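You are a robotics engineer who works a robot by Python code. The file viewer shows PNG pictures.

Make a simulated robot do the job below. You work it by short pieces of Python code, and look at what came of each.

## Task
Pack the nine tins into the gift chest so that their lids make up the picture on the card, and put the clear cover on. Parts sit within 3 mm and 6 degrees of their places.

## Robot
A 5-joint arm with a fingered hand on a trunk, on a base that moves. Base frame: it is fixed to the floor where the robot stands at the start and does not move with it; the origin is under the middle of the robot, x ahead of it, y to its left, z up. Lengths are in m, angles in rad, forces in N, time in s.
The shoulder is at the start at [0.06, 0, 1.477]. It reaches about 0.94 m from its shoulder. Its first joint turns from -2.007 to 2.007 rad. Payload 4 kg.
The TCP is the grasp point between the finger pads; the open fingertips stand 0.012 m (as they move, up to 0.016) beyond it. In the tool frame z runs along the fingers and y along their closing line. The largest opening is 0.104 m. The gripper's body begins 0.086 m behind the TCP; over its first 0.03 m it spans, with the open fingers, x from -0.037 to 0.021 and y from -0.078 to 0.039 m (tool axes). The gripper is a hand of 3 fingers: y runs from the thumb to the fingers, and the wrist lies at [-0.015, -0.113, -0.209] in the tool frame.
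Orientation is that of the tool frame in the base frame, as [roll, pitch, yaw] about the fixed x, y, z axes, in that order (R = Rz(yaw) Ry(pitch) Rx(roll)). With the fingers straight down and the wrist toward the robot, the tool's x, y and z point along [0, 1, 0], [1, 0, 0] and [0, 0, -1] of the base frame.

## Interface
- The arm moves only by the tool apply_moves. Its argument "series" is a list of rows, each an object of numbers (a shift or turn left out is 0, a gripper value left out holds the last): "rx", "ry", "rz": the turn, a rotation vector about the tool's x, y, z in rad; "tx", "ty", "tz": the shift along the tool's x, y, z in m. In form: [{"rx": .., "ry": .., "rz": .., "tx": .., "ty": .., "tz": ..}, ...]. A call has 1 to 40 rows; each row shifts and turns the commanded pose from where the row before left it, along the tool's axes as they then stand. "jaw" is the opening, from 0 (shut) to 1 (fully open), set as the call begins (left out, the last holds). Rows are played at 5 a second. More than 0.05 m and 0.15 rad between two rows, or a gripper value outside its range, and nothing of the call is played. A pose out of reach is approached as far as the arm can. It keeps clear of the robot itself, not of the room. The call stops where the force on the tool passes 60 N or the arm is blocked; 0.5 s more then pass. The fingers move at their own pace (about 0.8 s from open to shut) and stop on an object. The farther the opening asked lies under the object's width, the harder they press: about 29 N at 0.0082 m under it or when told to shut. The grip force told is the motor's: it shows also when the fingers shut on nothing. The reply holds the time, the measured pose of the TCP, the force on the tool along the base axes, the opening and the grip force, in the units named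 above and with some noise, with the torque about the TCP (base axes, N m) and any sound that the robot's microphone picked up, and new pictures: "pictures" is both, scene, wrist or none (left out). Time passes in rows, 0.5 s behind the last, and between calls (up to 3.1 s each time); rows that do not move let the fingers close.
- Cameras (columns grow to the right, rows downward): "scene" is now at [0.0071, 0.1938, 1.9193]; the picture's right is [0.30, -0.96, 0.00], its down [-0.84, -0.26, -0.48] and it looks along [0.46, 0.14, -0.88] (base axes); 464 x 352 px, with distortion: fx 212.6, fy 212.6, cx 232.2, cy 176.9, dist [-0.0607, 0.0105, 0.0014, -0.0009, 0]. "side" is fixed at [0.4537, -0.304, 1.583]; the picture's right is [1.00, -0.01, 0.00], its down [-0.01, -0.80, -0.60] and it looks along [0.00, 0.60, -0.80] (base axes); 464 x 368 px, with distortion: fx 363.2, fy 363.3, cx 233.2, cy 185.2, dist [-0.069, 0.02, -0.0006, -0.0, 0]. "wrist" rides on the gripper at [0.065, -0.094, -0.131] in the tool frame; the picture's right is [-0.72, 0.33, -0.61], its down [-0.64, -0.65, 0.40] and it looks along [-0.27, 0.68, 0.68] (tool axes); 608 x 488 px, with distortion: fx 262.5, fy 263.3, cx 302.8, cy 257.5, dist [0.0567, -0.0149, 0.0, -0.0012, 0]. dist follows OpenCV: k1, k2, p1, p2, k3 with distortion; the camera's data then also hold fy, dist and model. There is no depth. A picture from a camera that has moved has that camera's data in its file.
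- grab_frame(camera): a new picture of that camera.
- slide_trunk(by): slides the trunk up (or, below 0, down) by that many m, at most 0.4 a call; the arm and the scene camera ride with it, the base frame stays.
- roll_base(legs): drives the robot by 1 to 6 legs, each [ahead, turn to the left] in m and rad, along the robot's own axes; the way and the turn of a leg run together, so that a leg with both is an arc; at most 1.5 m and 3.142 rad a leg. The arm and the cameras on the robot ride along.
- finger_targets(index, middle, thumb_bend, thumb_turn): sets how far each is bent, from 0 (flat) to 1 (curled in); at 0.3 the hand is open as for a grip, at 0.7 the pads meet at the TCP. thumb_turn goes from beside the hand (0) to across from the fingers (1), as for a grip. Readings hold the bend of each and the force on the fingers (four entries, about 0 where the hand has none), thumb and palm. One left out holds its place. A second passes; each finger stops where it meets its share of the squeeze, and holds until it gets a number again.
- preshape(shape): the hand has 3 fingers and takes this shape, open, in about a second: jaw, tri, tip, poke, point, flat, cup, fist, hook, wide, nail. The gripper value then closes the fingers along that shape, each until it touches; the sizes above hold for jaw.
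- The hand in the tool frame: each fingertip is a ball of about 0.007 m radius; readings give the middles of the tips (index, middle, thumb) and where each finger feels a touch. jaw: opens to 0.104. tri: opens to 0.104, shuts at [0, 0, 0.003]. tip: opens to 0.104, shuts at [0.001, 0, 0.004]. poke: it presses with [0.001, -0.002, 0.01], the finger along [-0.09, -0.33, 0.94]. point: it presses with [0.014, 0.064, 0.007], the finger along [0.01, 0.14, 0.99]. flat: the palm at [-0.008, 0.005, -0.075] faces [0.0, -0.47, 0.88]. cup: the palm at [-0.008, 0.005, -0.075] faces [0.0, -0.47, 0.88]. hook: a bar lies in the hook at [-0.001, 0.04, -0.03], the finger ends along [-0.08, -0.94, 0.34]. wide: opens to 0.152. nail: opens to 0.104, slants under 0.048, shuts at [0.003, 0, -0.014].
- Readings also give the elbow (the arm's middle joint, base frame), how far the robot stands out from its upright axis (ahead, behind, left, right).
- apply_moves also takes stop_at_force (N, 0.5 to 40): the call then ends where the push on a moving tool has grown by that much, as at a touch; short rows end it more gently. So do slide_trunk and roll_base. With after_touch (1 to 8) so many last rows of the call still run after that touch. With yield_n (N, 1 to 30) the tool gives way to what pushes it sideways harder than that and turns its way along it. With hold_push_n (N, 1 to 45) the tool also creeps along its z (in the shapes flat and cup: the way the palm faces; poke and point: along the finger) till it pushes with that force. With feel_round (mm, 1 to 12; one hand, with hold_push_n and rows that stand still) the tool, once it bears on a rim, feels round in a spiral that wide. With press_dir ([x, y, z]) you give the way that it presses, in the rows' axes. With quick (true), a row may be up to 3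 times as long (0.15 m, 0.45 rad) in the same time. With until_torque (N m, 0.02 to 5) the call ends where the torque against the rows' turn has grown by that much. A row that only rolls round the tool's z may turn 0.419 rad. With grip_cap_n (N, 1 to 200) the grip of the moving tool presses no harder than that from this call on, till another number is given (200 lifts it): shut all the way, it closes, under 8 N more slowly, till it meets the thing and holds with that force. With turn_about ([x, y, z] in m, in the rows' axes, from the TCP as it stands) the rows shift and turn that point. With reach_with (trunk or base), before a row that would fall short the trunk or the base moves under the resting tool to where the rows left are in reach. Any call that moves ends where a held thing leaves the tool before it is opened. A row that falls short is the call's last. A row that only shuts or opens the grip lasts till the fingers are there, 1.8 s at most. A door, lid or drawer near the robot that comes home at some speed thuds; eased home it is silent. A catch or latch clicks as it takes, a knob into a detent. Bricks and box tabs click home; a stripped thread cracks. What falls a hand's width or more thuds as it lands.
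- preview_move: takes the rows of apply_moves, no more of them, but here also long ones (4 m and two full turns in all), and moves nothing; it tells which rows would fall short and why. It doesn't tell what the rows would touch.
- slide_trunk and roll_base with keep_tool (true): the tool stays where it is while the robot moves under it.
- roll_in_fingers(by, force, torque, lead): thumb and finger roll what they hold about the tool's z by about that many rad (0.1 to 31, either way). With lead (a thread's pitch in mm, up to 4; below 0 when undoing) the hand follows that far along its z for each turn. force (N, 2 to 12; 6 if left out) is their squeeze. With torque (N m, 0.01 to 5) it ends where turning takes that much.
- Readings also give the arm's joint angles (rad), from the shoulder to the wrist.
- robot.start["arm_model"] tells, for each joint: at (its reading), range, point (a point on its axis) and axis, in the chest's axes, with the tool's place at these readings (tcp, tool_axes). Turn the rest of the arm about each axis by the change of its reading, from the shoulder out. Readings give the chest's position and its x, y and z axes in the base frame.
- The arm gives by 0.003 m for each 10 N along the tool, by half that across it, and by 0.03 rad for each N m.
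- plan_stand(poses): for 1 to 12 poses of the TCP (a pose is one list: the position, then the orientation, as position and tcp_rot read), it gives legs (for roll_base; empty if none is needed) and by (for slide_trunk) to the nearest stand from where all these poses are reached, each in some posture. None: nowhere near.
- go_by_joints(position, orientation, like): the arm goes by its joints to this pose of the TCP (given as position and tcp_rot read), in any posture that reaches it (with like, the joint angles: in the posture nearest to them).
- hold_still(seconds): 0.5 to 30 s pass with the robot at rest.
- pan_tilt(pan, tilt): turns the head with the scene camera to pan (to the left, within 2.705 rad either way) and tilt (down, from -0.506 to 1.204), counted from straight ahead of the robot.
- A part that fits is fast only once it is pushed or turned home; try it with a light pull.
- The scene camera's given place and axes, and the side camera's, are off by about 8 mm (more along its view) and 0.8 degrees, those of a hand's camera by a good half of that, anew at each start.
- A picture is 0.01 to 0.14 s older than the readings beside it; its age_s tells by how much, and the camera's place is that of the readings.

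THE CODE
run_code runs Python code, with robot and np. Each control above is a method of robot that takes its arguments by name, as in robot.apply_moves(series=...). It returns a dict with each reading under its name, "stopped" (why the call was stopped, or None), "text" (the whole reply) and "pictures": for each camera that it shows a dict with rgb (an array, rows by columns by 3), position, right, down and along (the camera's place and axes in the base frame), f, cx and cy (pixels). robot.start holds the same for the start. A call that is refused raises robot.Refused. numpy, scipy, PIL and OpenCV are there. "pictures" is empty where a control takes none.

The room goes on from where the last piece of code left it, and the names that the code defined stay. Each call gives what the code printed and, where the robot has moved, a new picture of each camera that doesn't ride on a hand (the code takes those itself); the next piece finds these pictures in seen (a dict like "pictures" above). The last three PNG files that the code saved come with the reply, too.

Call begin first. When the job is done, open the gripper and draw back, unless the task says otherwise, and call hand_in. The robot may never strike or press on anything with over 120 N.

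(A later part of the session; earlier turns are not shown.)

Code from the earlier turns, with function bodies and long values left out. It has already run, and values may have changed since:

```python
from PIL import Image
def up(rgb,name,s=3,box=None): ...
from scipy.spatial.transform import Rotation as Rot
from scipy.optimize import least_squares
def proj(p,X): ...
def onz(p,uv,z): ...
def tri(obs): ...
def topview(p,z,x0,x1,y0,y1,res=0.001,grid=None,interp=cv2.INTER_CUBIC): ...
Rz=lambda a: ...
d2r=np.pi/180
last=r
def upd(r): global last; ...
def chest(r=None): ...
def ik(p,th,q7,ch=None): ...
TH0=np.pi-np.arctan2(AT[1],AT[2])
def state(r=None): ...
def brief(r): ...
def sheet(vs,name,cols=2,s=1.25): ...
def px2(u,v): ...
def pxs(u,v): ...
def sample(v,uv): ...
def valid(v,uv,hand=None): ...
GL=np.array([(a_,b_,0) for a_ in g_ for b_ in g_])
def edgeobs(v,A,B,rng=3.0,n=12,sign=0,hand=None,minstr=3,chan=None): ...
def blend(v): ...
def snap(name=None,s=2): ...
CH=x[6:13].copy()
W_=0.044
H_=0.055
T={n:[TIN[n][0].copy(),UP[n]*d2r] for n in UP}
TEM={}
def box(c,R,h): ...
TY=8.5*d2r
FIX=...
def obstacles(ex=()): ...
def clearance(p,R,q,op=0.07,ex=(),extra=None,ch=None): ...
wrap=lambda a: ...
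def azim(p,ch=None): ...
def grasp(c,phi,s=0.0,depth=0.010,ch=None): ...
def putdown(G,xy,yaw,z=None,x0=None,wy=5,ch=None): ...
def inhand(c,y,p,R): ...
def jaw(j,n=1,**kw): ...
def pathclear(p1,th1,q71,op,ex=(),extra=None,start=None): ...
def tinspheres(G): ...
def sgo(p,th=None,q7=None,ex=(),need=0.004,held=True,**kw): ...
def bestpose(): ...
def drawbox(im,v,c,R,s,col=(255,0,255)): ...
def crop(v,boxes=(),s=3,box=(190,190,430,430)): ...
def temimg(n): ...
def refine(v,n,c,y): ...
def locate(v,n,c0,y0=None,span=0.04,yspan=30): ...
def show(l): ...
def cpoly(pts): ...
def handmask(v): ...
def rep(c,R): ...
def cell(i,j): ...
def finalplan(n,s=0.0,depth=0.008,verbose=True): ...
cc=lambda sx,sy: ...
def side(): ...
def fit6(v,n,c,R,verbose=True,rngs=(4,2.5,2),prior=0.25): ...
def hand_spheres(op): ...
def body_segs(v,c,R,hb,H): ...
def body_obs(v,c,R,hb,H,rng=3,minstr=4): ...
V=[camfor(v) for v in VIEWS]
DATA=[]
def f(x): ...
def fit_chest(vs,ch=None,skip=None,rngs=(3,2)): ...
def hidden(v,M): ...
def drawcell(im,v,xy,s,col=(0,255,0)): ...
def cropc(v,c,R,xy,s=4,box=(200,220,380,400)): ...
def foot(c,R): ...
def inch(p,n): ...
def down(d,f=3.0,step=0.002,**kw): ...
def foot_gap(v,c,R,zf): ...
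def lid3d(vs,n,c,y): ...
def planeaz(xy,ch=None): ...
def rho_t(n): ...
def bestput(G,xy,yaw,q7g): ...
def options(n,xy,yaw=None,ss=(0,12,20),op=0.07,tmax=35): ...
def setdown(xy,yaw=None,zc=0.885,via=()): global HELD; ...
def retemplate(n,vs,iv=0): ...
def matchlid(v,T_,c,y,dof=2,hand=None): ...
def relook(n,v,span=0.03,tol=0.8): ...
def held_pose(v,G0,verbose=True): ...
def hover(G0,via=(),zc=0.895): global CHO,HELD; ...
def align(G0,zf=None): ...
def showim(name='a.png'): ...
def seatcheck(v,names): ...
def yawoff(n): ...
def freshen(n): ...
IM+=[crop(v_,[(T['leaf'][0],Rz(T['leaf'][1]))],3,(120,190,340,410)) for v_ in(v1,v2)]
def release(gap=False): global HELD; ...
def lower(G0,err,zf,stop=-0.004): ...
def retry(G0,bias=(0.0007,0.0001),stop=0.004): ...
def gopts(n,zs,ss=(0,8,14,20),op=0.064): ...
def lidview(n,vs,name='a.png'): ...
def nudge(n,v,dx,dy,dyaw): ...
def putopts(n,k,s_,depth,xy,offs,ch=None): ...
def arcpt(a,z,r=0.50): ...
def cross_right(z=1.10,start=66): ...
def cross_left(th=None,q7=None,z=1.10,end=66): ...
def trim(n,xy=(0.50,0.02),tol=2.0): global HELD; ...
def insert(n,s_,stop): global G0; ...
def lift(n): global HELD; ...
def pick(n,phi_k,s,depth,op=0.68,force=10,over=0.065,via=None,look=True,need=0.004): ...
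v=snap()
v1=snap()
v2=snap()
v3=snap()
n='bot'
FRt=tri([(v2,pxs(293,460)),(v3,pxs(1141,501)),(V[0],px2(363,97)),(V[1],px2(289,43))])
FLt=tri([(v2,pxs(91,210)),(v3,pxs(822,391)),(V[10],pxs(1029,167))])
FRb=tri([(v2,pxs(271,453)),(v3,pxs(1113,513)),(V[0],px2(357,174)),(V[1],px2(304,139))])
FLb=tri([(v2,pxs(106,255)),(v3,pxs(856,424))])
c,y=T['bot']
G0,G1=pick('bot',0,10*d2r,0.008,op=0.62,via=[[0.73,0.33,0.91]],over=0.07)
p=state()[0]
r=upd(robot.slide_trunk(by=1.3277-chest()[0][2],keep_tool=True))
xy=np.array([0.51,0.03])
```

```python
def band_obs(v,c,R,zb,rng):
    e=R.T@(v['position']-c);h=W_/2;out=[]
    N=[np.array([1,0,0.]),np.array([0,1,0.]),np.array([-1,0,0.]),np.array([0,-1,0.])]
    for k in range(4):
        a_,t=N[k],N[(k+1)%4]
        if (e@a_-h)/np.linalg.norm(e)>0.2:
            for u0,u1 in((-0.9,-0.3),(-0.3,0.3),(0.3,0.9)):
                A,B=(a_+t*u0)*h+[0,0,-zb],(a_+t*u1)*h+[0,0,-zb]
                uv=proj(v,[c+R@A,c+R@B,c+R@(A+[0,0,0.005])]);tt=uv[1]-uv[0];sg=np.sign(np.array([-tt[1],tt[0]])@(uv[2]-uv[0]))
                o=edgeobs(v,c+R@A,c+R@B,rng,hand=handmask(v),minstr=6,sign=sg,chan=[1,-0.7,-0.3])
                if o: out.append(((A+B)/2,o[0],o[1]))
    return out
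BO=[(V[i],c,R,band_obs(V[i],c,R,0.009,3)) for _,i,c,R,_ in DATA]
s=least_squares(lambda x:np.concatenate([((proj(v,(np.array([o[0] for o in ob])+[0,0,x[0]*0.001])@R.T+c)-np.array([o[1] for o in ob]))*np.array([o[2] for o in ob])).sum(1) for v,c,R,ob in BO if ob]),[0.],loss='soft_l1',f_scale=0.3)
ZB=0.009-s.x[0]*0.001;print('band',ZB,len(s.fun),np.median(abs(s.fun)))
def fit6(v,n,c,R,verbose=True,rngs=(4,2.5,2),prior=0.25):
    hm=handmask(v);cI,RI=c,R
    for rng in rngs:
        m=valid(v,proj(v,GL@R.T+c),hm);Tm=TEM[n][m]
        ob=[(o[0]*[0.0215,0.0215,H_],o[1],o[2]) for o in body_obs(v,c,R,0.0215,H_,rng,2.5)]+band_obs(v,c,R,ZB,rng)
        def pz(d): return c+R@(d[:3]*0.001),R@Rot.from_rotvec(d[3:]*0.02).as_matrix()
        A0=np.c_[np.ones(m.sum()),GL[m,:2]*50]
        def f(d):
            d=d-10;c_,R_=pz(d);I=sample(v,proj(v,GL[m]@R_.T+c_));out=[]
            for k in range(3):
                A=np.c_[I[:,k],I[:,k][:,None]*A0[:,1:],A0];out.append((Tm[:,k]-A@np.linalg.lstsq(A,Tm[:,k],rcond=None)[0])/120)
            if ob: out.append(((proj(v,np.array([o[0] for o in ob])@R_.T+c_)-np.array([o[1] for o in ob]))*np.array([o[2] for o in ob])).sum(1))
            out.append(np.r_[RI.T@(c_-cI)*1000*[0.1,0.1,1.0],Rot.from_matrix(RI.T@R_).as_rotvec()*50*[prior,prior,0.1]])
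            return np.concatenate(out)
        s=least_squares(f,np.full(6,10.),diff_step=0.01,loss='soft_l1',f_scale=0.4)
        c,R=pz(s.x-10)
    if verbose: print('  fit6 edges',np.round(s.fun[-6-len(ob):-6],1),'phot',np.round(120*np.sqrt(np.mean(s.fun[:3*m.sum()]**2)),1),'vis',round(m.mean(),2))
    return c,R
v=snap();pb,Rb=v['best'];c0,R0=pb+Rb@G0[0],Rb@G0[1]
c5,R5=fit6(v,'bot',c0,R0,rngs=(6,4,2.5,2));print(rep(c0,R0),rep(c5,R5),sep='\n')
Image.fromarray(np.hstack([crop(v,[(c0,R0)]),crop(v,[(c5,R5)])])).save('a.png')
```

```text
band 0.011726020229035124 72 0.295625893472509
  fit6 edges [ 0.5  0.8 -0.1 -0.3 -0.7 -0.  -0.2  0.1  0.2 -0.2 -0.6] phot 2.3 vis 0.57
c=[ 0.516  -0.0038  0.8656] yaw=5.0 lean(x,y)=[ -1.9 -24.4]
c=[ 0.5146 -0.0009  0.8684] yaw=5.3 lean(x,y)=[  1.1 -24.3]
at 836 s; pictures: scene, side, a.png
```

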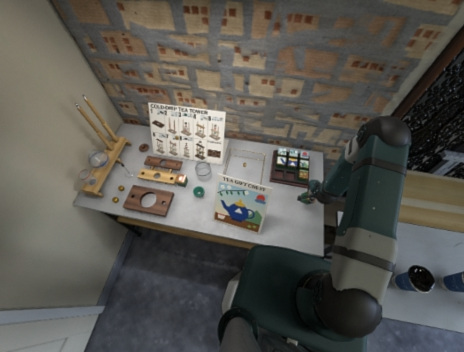

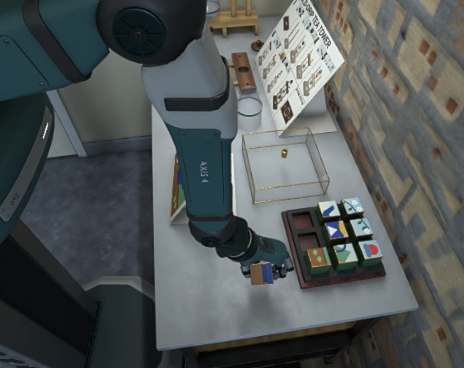

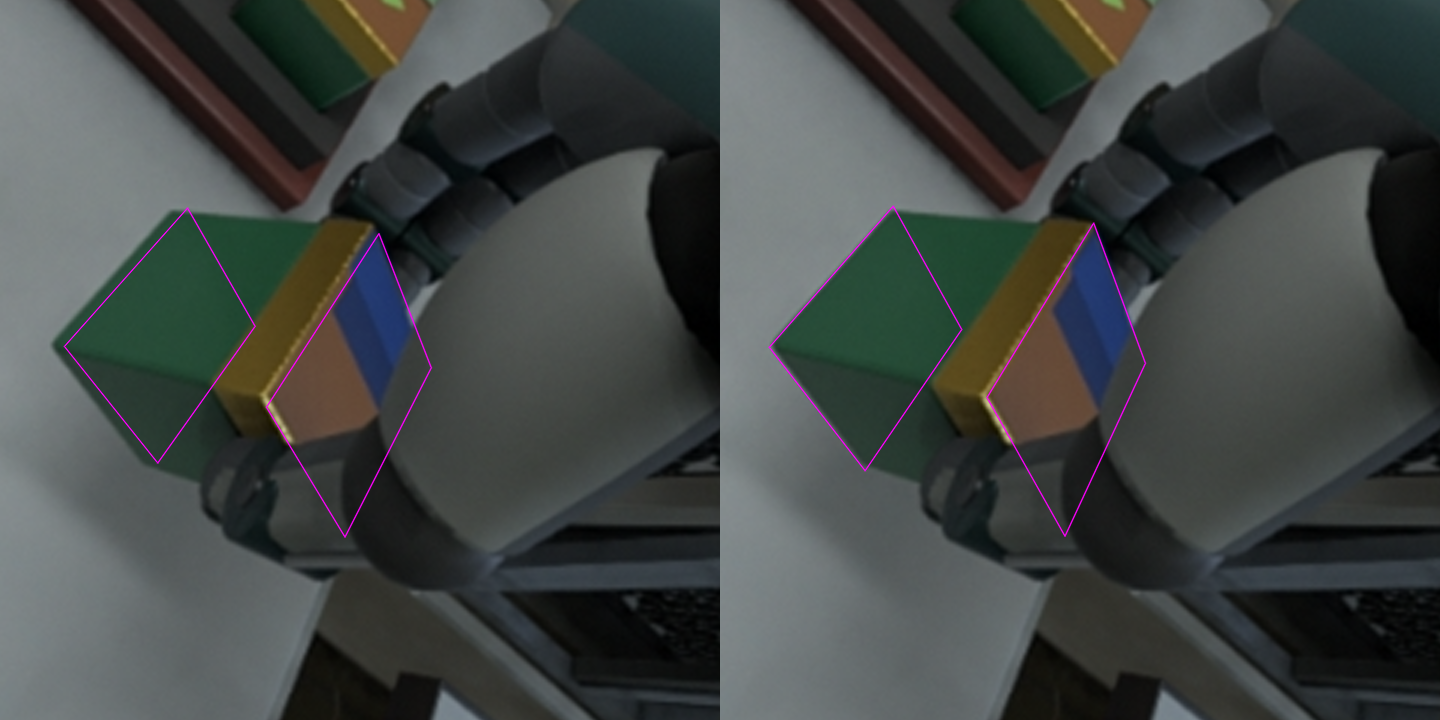

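```python
def refine(v,n,c,y):
    hm=handmask(v);c=np.array(c,float)
    for rng in(3,2):
        m=valid(v,proj(v,GL@Rz(y).T+c),hm)
        if m.mean()<0.35: return None
        Tm=TEM[n][m];A0=np.c_[np.ones(m.sum()),GL[m,:2]*50]
        ob=band_obs(v,c,Rz(y),ZB,rng) if c[2]<0.825 else []
        def f(d):
            d=d-10;c_=c+np.r_[d[:2],0]*0.001;R_=Rz(y+d[2]*0.03);I=sample(v,proj(v,GL[m]@R_.T+c_));out=[]
            for k in range(3):
                A=np.c_[I[:,k],I[:,k][:,None]*A0[:,1:],A0];out.append((Tm[:,k]-A@np.linalg.lstsq(A,Tm[:,k],rcond=None)[0])/80)
            if ob: out.append(((proj(v,np.array([o[0] for o in ob])@R_.T+c_)-np.array([o[1] for o in ob]))*np.array([o[2] for o in ob])).sum(1))
            return np.concatenate(out)
        s=least_squares(f,np.full(3,10.),diff_step=0.01,loss='soft_l1',f_scale=0.25);d=s.x-10
        c=c+np.r_[d[:2],0]*0.001;y=y+d[2]*0.03
    return c,y,m.mean(),80*np.sqrt(np.mean(s.fun[:3*m.sum()]**2))
HELD=('bot',(Rb.T@(c5-pb),Rb.T@R5))
setdown(xy,planeaz(xy)+rho_t('bot')+22*d2r,zc=0.855);showim('b.png')
trim('bot',(0.505,0.03));showim()
```

```text
put tilt 14.8
  fit6 edges [ 0.4  0.7 -0.  -0.3 -0.6  0.  -0.   0.1  0.1 -0.2 -0.7] phot 2.4 vis 0.56
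  carried c=[0.5103 0.015  0.8666] yaw=24.0 lean(x,y)=[  2.5 -14.6] 
  expected c=[0.5103 0.0151 0.8663] yaw=23.3 lean(x,y)=[  1.9 -14.6] 0.0411
  touch at -0.5 mm [-0.1, 0.6, 0.9] True
  seen bot (array([0.5085, 0.0214, 0.8176]), np.float64(21.7), 0.99, np.float64(1.0), np.float64(1.8)) moved mm [-1.5 -8.6]
  yaw off by 22.0
  seen bot (array([0.5077, 0.0219, 0.8176]), np.float64(21.8), 0.99, np.float64(1.0), np.float64(1.7)) moved mm [-0.8  0.5]
  closed 0.0426 [6.4, 3.3, 0.0, 0.0, 9.5, 0.0] [0.1, -0.1, -0.3]
  on table (array([0.5074, 0.0219, 0.8176]), np.float64(22.6), np.float64(0.5644132653061225), np.float64(4.067891446585507)) shift [-0.3  0. ]
  fit6 edges [ 0.4  0.4 -0.1 -0.2 -0.1  0.1  0.1  0.1 -0.1 -0.2] phot 4.1 vis 0.57
  lifted c=[0.5064 0.0208 0.8378] yaw=21.6 lean(x,y)=[ 2.8 -0.2] w 0.0422
  put tilt 9.7
  fit6 edges [ 0.4  0.3 -0.  -0.2 -0.2  0.3 -0.1  0.  -0.1 -0.1] phot 2.6 vis 0.57
  carried c=[0.5075 0.0212 0.8509] yaw=-1.6 lean(x,y)=[ 0.8 -9.6] 
  expected c=[0.5075 0.0213 0.851 ] yaw=-1.6 lean(x,y)=[ 0.8 -9.6] 0.0422
  touch at -0.6 mm [-0.4, -0.3, 0.7] True
  seen bot (array([0.5016, 0.0232, 0.8176]), np.float64(0.9), 0.99, np.float64(1.0), np.float64(2.1)) moved mm [-3.4 -6.8]
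  yaw off by 1.0
at 868 s; pictures: scene, side, b.png, a.png
```

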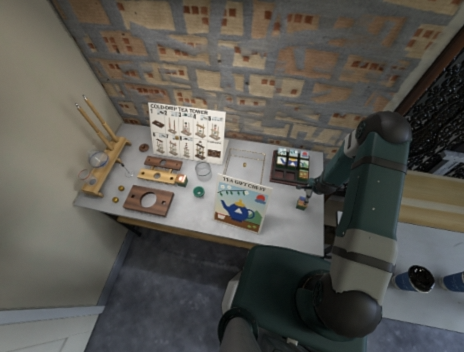

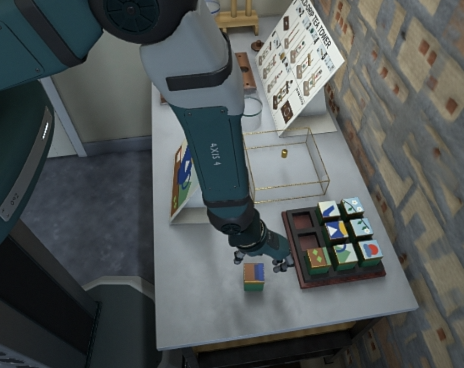

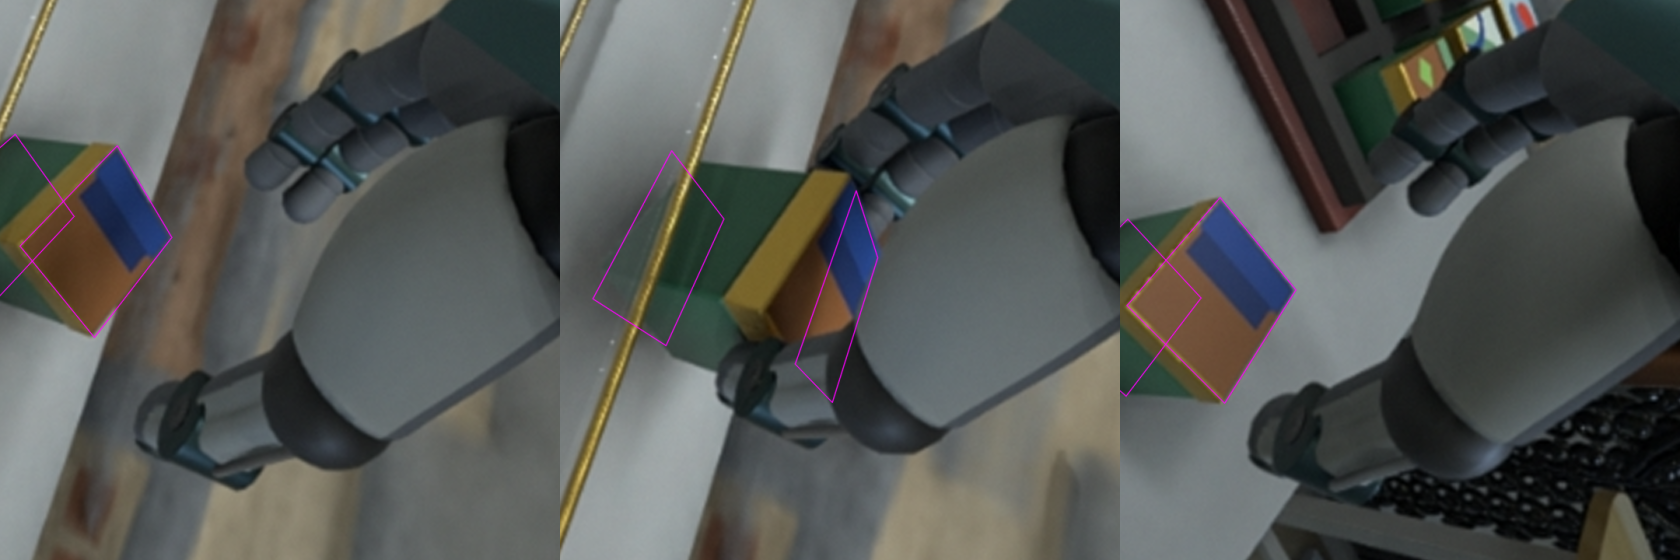

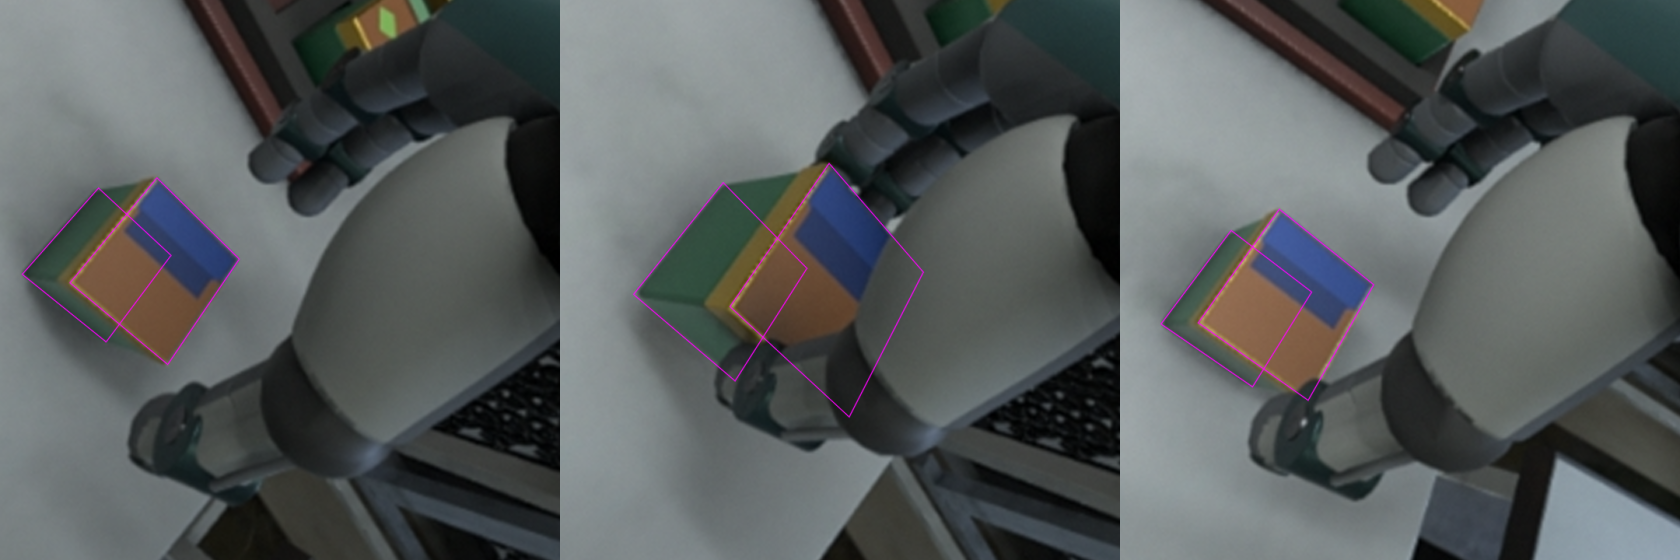

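```python
d=insert('bot',-5,0.005);v=snap();IM.append(crop(v));showim();print(last['mean force'],last['position'])
```

```text
seen bot (array([0.502 , 0.0232, 0.8176]), np.float64(0.9), 0.97, np.float64(0.99), np.float64(3.7)) moved mm [ 0.4 -0. ]
  closed 0.0374 [6.2, 3.9, 0.0, 0.0, 9.9, 0.0] [0.0, -0.1, 1.0]
  on table (array([0.4996, 0.0241, 0.8176]), np.float64(0.8), np.float64(0.7780612244897959), np.float64(1.7195082264065198)) shift [-2.4  0.9]
  fit6 edges [ 0.2  0.3 -0.  -0.2 -0.3 -0.  -0.2  0.2  0.2 -0.1 -0.2 -0.5] phot 1.8 vis 0.77
  lifted c=[0.4995 0.024  0.8383] yaw=0.5 lean(x,y)=[ 0.5 -0.8] w 0.0375
  plan tilt 0.2 yawerr 0.4
  fit6 edges [ 0.1  0.3 -0.  -0.2 -0.3  0.  -0.  -0.2  0.4 -0.1 -0.2 -0.6] phot 1.9 vis 0.77
  chest [ 0.1  0.  -0.7] 3 0.06 | c=[0.6433 0.1136 0.9006] yaw=9.2 lean(x,y)=[ 1.4 -0.7] dz 0.6
  fit6 edges [-0.   0.2 -0.1 -0.1 -0.3  0.2 -0.1 -0.2  0.5 -0.  -0.3 -0.7] phot 1.8 vis 0.78
   c=[0.6411 0.1129 0.8593] yaw=8.8 lean(x,y)=[ 0.1 -0.7] foot [ 0.3 -0.1 26.3] edges [ 0.1  0.2 26.3] 6 chest [ 0.7  0.1 -4.1] 2 err [-0.1  0.1]
  fit6 edges [ 0.1  0.4 -0.1 -0.2 -0.3  0.1 -0.  -0.1  0.4  0.  -0.2 -0.5] phot 1.8 vis 0.78
   c=[0.6408 0.1137 0.8542] yaw=8.8 lean(x,y)=[ 0.2 -0.7] foot [-0.   0.8 21.3] edges [-0.1  1.  21.3] 6 chest [ 0.2  0.  -1. ] 2 err [-0.3  0.9]
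  fit6 edges [ 0.   0.5 -0.2 -0.1 -0.3  0.1 -0.1 -0.1  0.3  0.  -0.3 -0.5] phot 1.8 vis 0.78
   c=[0.6408 0.1128 0.8508] yaw=8.9 lean(x,y)=[ 0.  -0.8] foot [-0.   0.  17.8] edges [-0.2  0.2 17.8] 6 chest [-0.4 -0.1  2.7] 2 err [0.  0.1]
  foot over seat 14.7 mm [-0.1, 0.3, 1.0] [5.6, 3.6, 0.1, 0.0, 10.0, 0.1] 0.0385 True
  fit6 edges [-0.   0.3 -0.1 -0.1 -0.4  0.1 -0.  -0.2  0.3  0.  -0.3 -0.7] phot 1.9 vis 0.78
   c=[0.6404 0.1124 0.8475] yaw=8.8 lean(x,y)=[ 0.6 -1.6] foot [-0.9  0.5 14.5] edges [-1.4  0.9 15.1] 6 chest [-0.7 -0.1  4.4] 2 err [-1.3  0.7]
  fit6 edges [-0.1  0.2 -0.  -0.1 -0.3  0.1 -0.1 -0.2  0.4  0.  -0.3 -0.7] phot 1.8 vis 0.78
   c=[0.6439 0.1115 0.8504] yaw=9.2 lean(x,y)=[ 0.9 -1. ] foot [ 2.  -1.5 17.4] edges [ 1.3 -1.  18.5] 6 chest [-0.  -0.   0.3] 2 err [ 1.4 -0.8]
  foot over seat 17.7 mm [-0.3, -0.1, -0.3] [5.7, 4.1, 0.1, 0.0, 9.9, 0.0] 0.0393 True
  fit6 edges [-0.1  0.3  0.  -0.2 -0.3  0.2 -0.2 -0.1  0.3  0.  -0.2 -0.6] phot 1.8 vis 0.78
   c=[0.6431 0.1121 0.8496] yaw=8.5 lean(x,y)=[ 1.  -1.2] foot [ 1.4 -0.5 16.6] edges [ 1.8 -0.6 15.1] 6 chest [ 0.3  0.  -1.7] 2 err [ 1.8 -0.3]
  fit6 edges [-0.   0.4 -0.2 -0.1 -0.2  0.1 -0.1 -0.2  0.4 -0.  -0.3 -0.7] phot 1.8 vis 0.78
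   c=[0.641  0.112  0.8519] yaw=8.8 lean(x,y)=[ 0.8 -1.3] foot [-0.6 -0.2 18.9] edges [ 0.  -0.3 17.2] 6 chest [-0.2 -0.   1. ] 2 err [ 0.1 -0.3]
  foot over seat 5.0 mm [-1.1, 0.2, -0.2] [5.6, 4.6, 0.0, 0.1, 9.7, 0.0] 0.0388 False
[-0.38, 0.0, 0.01] [0.6427, 0.1112, 0.8336]
at 897 s; pictures: scene, side, a.png
```

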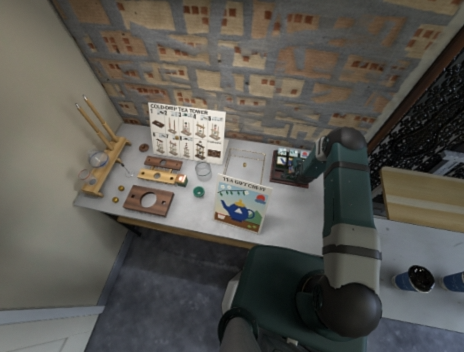

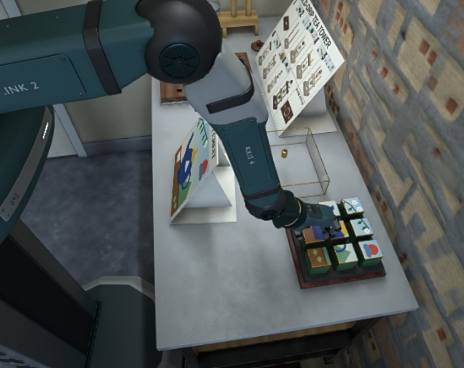

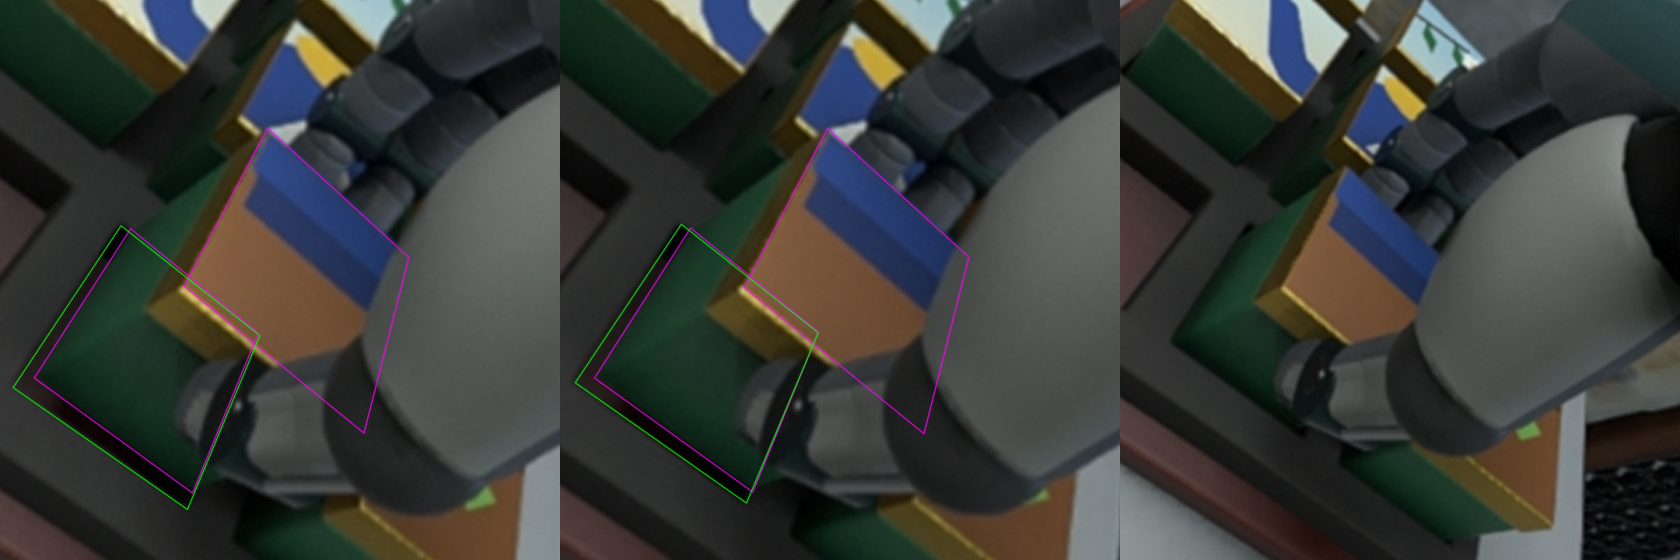

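```python
release(True)
sgo([0.64,0.04,0.93],TH0+0.4,0,quiet=True);v=snap();seatcheck(v,[k for k in T if T[k][0][2]>0.825]);up(v['rgb'],'b.png',1.5)
cross_left(TH0+0.2,0)
sgo([0.34,0.58,1.03],quiet=True,need=0.02)
r=upd(robot.slide_trunk(by=1.21-chest()[0][2],keep_tool=True));print(brief(r),r['chest position'])
sgo([0.39,0.62,0.95],TH0+0.25,0,quiet=True,need=0.015);v1=snap()
sgo([0.39,0.63,0.92],TH0,0,quiet=True,need=0.015);v2=snap()
sgo([0.39,0.65,0.94],TH0+0.15,0.6,quiet=True,need=0.015);v3=snap()
n='cup';relook(n,v1);retemplate(n,[v1,v2,v3]);lidview(n,[v1,v2,v3]);print(T[n])
sheet([v1,v2,v3,topview(v1,0.785,0.33,0.574,0.48,0.784,0.0005,0.05)[:488,:608]],'c.png')
```

```text
t=898 p=[0.6427 0.1113 0.8336] F=[-0.2, -0.7, 0.9] w=0.0530 g=0.3 | touch: [-, [-0.0115, 0.0336, 0.0044], -] [0.1, 0.7, 0.0, 0.1, 0.1, 0.1]
  seated spout [ 0.5 -0.1  0. ] yaw -0.5 vis 1.00 2.7
  seated flow [1.2 0.9 0. ] yaw 1.7 vis 1.00 9.0
  seated top [ 2.4 -0.6  0. ] yaw 1.0 vis 0.75 21.0
  seated mid [1.7 0.1 0. ] yaw 1.0 vis 0.73 7.9
  seated bot [-0.2 -0.2  0. ] yaw -0.1 vis 0.98 3.8
  seated sun [1.2 0.2 0. ] yaw 0.1 vis 1.00 4.4
  seated spout [-0.3  0.2  0. ] yaw -0.1 vis 1.00 2.8
  seated hill [ 1.  -0.3  0. ] yaw 0.6 vis 1.00 3.1
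  seated leaf [-0.6  0.4  0. ] yaw -1.4 vis 1.00 2.0
  seated flow [0.2 1.3 0. ] yaw 1.8 vis 1.00 5.0
  seated top [ 1.  -0.4  0. ] yaw -0.1 vis 1.00 6.9
  seated mid [0.8 0.5 0. ] yaw 1.0 vis 1.00 3.7
  seated bot [-1.1 -0.3  0. ] yaw 0.3 vis 1.00 1.5
t=919 p=[0.3396 0.5811 1.0315] F=[-0.5, 0.7, -0.4] w=0.0724 g=0.1 [0.0005, -0.0009, 1.2101]
  seen cup (array([0.4191, 0.6521, 0.8176]), np.float64(-88.4), 0.97, np.float64(1.0), np.float64(8.9)) moved mm [0.8 0.6]
  retemplate [0.8 0.4] 6.6 [ 0.4  0.1 -0.1  0.1  0.5  0.1 -0.3  0.1  0.1  0.1 -0.1 -0.4 -0.1]
[array([0.4199, 0.6526, 0.8176]), np.float64(-1.4285140050610248)]
at 925 s; pictures: scene, side, b.png, a.png, c.png
```

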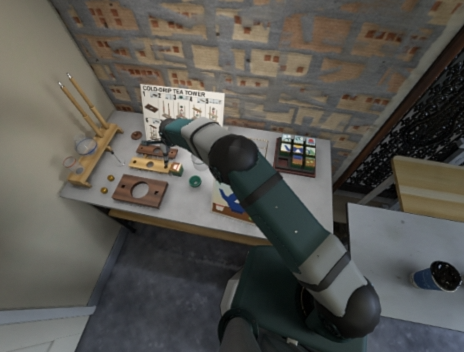

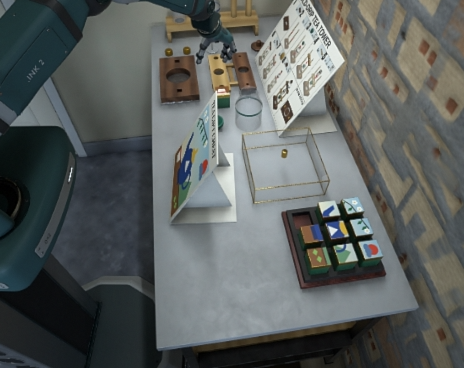

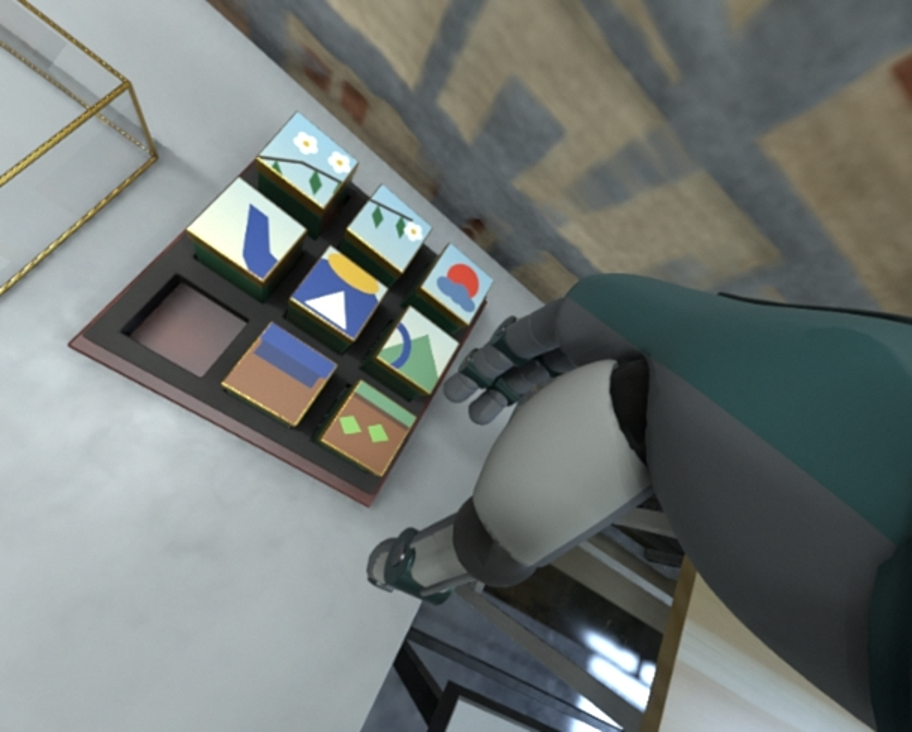

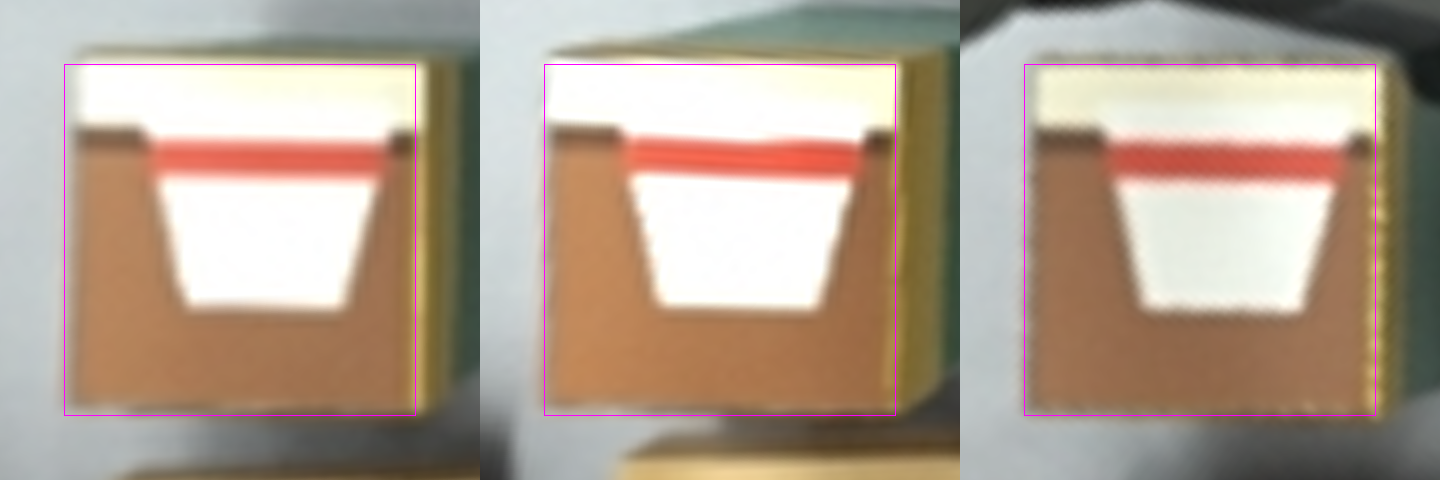

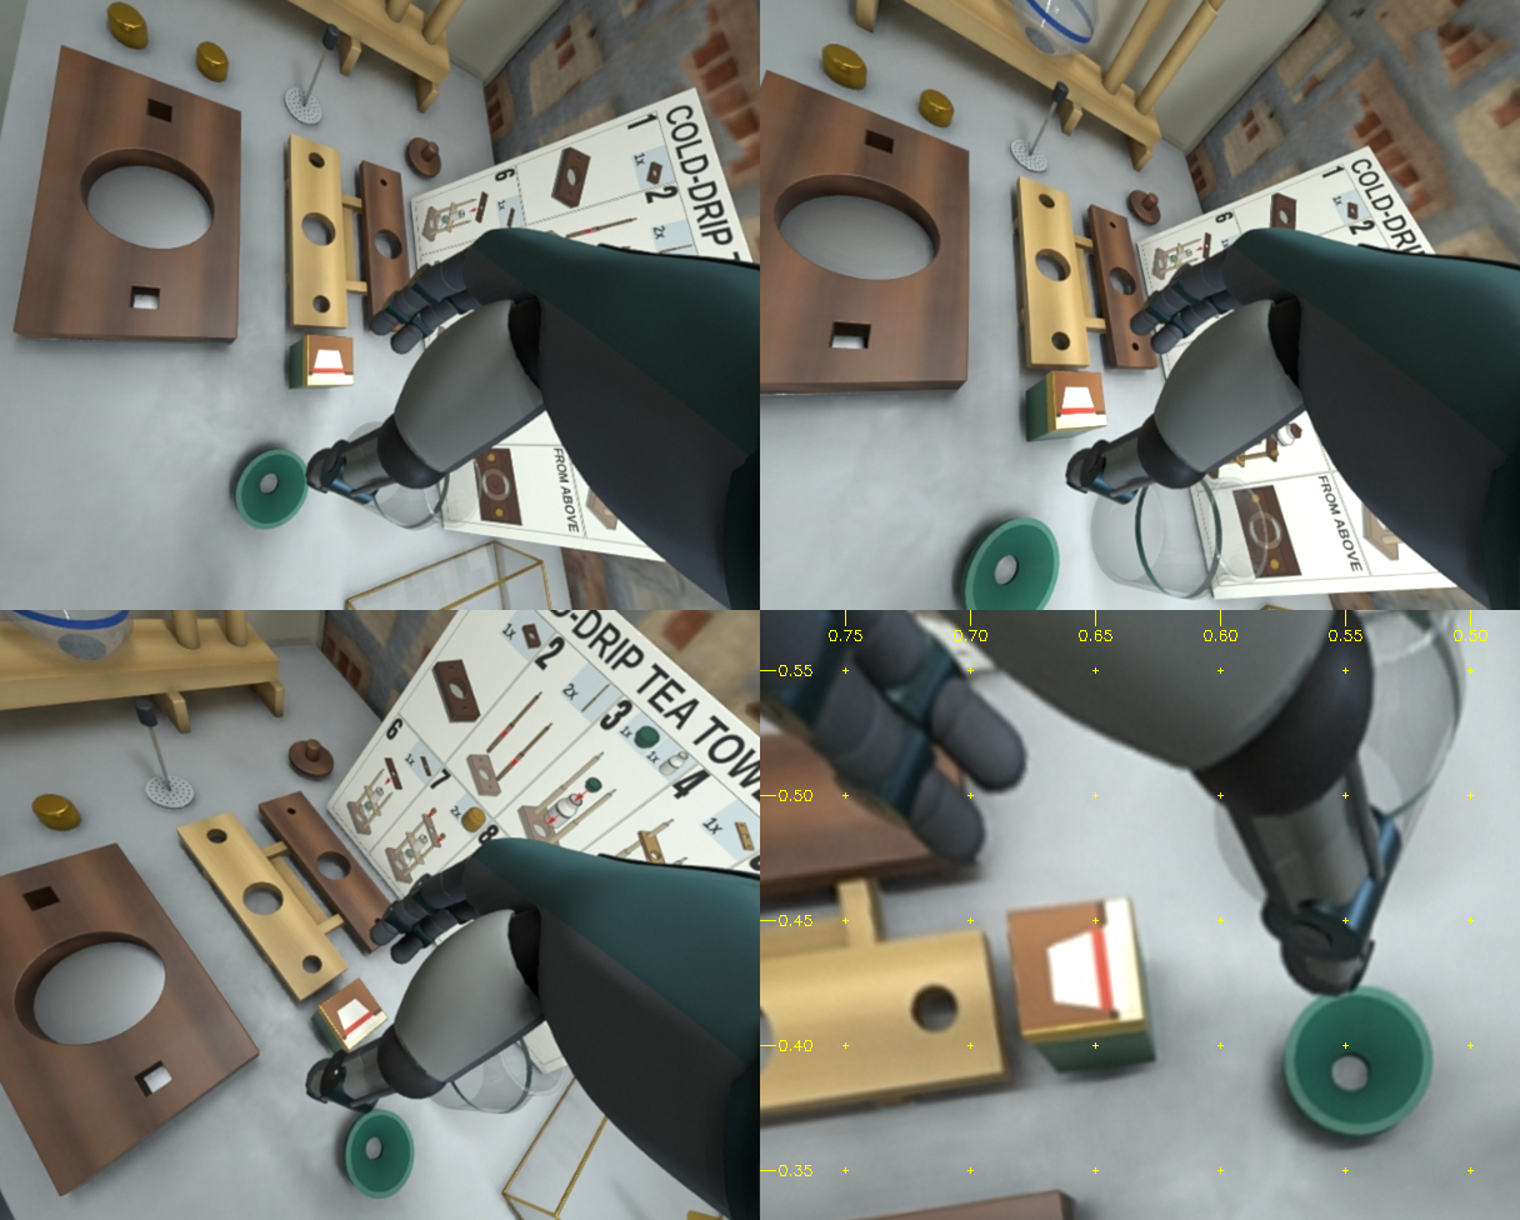

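```python
nudge('cup',v3,0.6,-0.7,-0.7)
B1=tri([(v1,pxs(292,325)),(v2,pxs(1031,363)),(v3,pxs(303,999))]);B2=tri([(v1,pxs(346,326)),(v2,pxs(1090,364)),(v3,pxs(347,972))]);print(B1,B2)
print(tri([(v1,pxs(321,303)),(v2,pxs(1061,340)),(v3,pxs(312,964))]))
# jar rim: circle through rim pixels of two views
rim=[(v2,[pxs(*u) for u in[(1137,520),(1143,562),(1163,588),(1192,594),(1214,572),(1221,535),(1213,495)]]),(V[11],[pxs(*u) for u in[(343,897),(352,919),(371,922),(386,905),(384,880),(366,870),(349,877)]])]
s=least_squares(lambda x:np.concatenate([np.linalg.norm(onz(v,uv,x[2])[:,:2]-x[:2],axis=1)-x[3] for v,uv in rim]),[0.5,0.55,0.86,0.04]);print('jar',s.x,np.round(s.fun*1000,1))
JAR=s.x
FIX['jar']=box([JAR[0],JAR[1],(JAR[2]+0.763)/2],np.eye(3),[JAR[3]+0.002,JAR[3]+0.002,(JAR[2]-0.763)/2+0.002])
zb=(B1[0][2]+B2[0][2])/2;e=(B1[0]+B2[0])/2
FIX['wood2']=box(np.r_[(e+Rz(TY)@[0.03,0.105,0])[:2],(zb+0.763)/2],Rz(TY),[0.065,0.105,(zb-0.763)/2+0.001])
c,y=T['cup']
for s_ in(0,4,8):
  for dp in(0.008,0.011):
    g=grasp(c,y+np.pi,s_*d2r,dp)
    print(s_,dp,'th %.0f q7 %.0f t %.0f q4 %.2f'%(g['th']/d2r,g['q7']/d2r,g['t']/d2r,g['q'][3]),g['ok'],clearance(g['p'],g['R'],g['q'],0.062,('cup',)),clearance(g['p'],g['R'],g['q'],0.062,('cup','wood2','table')))
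putopts('cup',2,4,0.009,[0.505,0.03],[45,35,25,15])
```

```text
(array([0.3912, 0.6878, 0.7812]), [1.65455770938596, 0.9171666595474111, 1.8087616816420038]) (array([0.436 , 0.6887, 0.8047]), [1.0541729012678358, 0.7857150889283617, 0.482374705181587])
(array([0.4138, 0.7133, 0.7889]), [0.44442369620338146, 0.33795128473017316, 0.15477177221595043])
jar [0.4964 0.5596 0.8386 0.0406] [ 1.9  1.1 -1.7 -2.2 -0.1  1.8  3.  -1.9  4.9  0.7 -5.2  1.3 -0.7 -2.9]
0 0.008 th 133 q7 -46 t -32 q4 1.10 True (0.0044, 'wood2', 0) (0.0254, 'jar', 12)
0 0.011 th 133 q7 -46 t -32 q4 1.09 True (0.0014, 'wood2', 0) (0.0254, 'jar', 12)
4 0.008 th 138 q7 -46 t -29 q4 1.01 True (0.0001, 'wood2', 0) (0.0255, 'jar', 12)
4 0.011 th 138 q7 -46 t -29 q4 1.00 True (-0.0029, 'wood2', 0) (0.0255, 'jar', 12)
8 0.008 th 143 q7 -45 t -26 q4 0.89 True (-0.0042, 'wood2', 0) (0.0256, 'jar', 12)
8 0.011 th 143 q7 -45 t -26 q4 0.88 True (-0.0072, 'wood2', 0) (0.0256, 'jar', 12)
cup grip th 138 q7 -46 t -29 rho now -136
   off 45: th 222 q7 129 tilt 3.4 yerr -0.4 True (0.0298, 'table', 0)
   off 35: th 221 q7 144 tilt 6.5 yerr 0.8 True (0.0358, 'table', 0)
   off 25: th 218 q7 158 tilt 16.0 yerr 1.7 True (0.0391, 'table', 0)
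   off 15: th 212 q7 171 tilt 24.2 yerr 2.1 True (0.0377, 'table', 0)
at 925 s; pictures: none, as the robot has not moved
```

```python
FIX['wood2']=box(np.r_[(e+Rz(TY)@[0.03,0.105,0])[:2],0.776],Rz(TY),[0.065,0.105,0.0135])
G0,G1=pick('cup',2,0,0.011,op=0.62,via=[[0.40,0.64,0.93]],over=0.07,need=0.003);HELD=('cup',G1);showim()
print(Rot.from_matrix(G0[1].T@G1[1]).as_rotvec()/d2r,last['text'])
```

```text
seen cup (array([0.4195, 0.6516, 0.8176]), np.float64(-82.4), 0.98, np.float64(1.0), np.float64(6.8)) moved mm [ 0.2 -0.3]
  closed 0.0394 [6.1, 3.1, 0.1, 0.0, 9.2, 0.1] [-0.7, 0.5, -0.5]
  on table (array([0.4207, 0.6501, 0.8176]), np.float64(-81.1), np.float64(0.6645408163265306), np.float64(12.014621123358587)) shift [ 1.1 -1.5]
  fit6 edges [-0.2  0.   0.1  0.8  0.6 -0.6 -1.  -1.   0.3  0.1 -0.1] phot 6.6 vis 0.63
  lifted c=[0.4166 0.6465 0.8384] yaw=-82.8 lean(x,y)=[-1.2  0.1] w 0.0396
[ 1.2008 -0.2215 -1.7548] time_s: 939.3
position: [0.4155, 0.6505, 0.8284]
tcp_rot: [3.141, 0.558, -3.01]
force: [0.5, 0.5, -0.8]
mean force: [-0.14, 0.1, -0.58]
torque: [-0.01, -0.04, 0.02]
grip_width: 0.0396
gripper_force: 10.2
shape: jaw
bend: [0.56, 0.56, 0.55, 1.0]
finger forces: [6.1, 3.3, 0.0, 0.0, 9.4, 0.0]
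fingertips: [[0.0061, 0.0254, 0.0039], [-0.0111, 0.0261, 0.0045], [0.0001, -0.0292, 0.0028]]
touch: [[0.0061, 0.0208, 0.0032], [-0.0106, 0.0208, 0.0039], [0.0003, -0.0237, 0.0023]]
joint angles: [-1.091, 1.306, 0.0, 1.147, 0.0, -0.136, -0.805]
elbow: [0.2147, 0.3008, 1.264]
trunk travel left (down, up): [-0.723, 0.267]
robot x, y, heading: [-0.0039, 0.0026, -0.003]
stands out: [0.435, 0.286, 0.712, 0.326]
chest position: [0.0005, -0.0009, 1.2102]
chest axes: [[1.0, 0.0, -0.0001], [0.0, 1.0, -0.0004], [0.0001, 0.0004, 1.0]]
head pan, tilt: [0.351, 1.049]
at 939 s; pictures: scene, side, a.png
```

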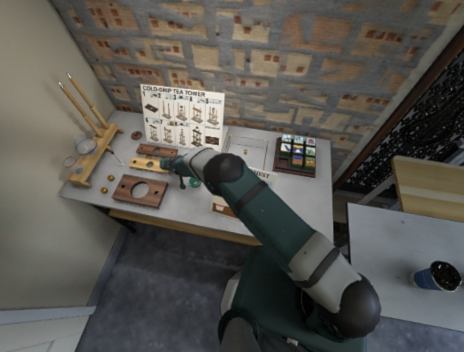

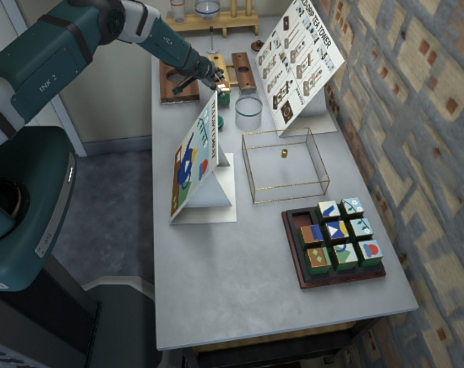

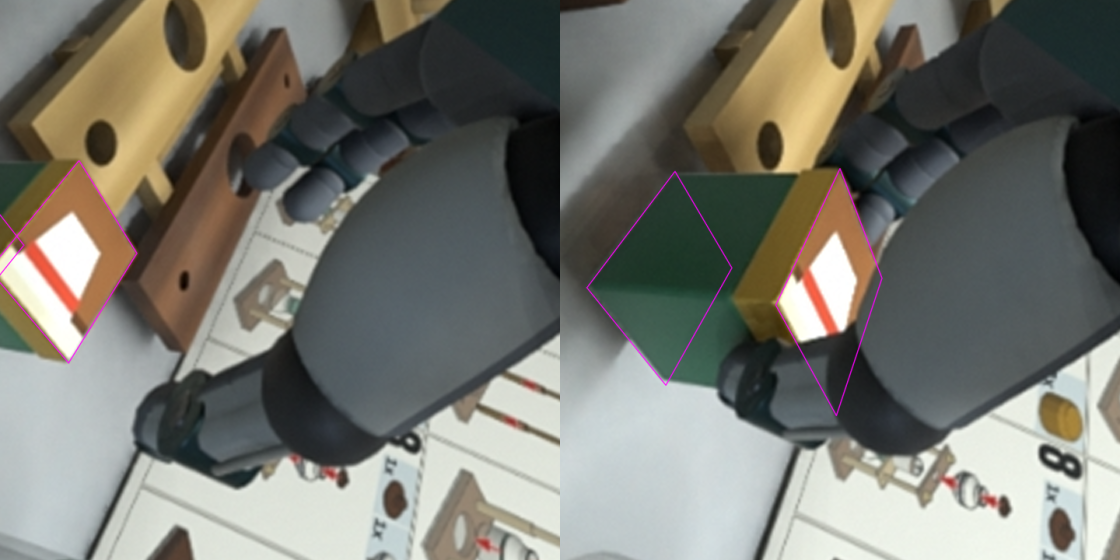

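```python
p=state()[0];sgo([p[0],p[1],0.94],step=0.012,quiet=True)
sgo([0.30,0.56,1.0],quiet=True,need=0.015)
r=upd(robot.slide_trunk(by=1.3277-chest()[0][2],keep_tool=True));print(brief(r)[:90],r['chest position'])
cross_right();print(last['grip_width'],last['finger forces'])
xy=np.array([0.49,0.03])
setdown(xy,planeaz(xy)+rho_t('cup')+30*d2r,via=[([0.47,-0.03,0.93],np.pi,50*d2r),([0.47,-0.03,0.92],220*d2r,151*d2r)],zc=0.88);showim()
```

```text
t=947 p=[0.3011 0.5621 0.9987] F=[0.4, -0.8, -0.8] w=0.0388 g=10.2 | touch: [[0.0068, 0.02 [-0.0007, 0.0011, 1.2294]
0.0394 [5.9, 3.6, 0.1, 0.0, 9.3, 0.1]
  put tilt 11.8
  fit6 edges [ 0.9  0.6  0.7  0.  -0.2 -0.5  0.5  0.2 -0. ] phot 6.0 vis 0.63
  carried c=[0.4906 0.039  0.8887] yaw=26.7 lean(x,y)=[-2.8 11.4] 
  expected c=[0.49   0.039  0.8889] yaw=26.1 lean(x,y)=[-2.4 11.4] 0.039
  touch at 0.1 mm [-0.3, -0.8, 0.4] True
  seen cup (array([0.4881, 0.0387, 0.8176]), np.float64(26.4), 0.98, np.float64(1.0), np.float64(6.2)) moved mm [-1.9  8.7]
  yaw off by 30.3
at 982 s; pictures: scene, side, a.png
```

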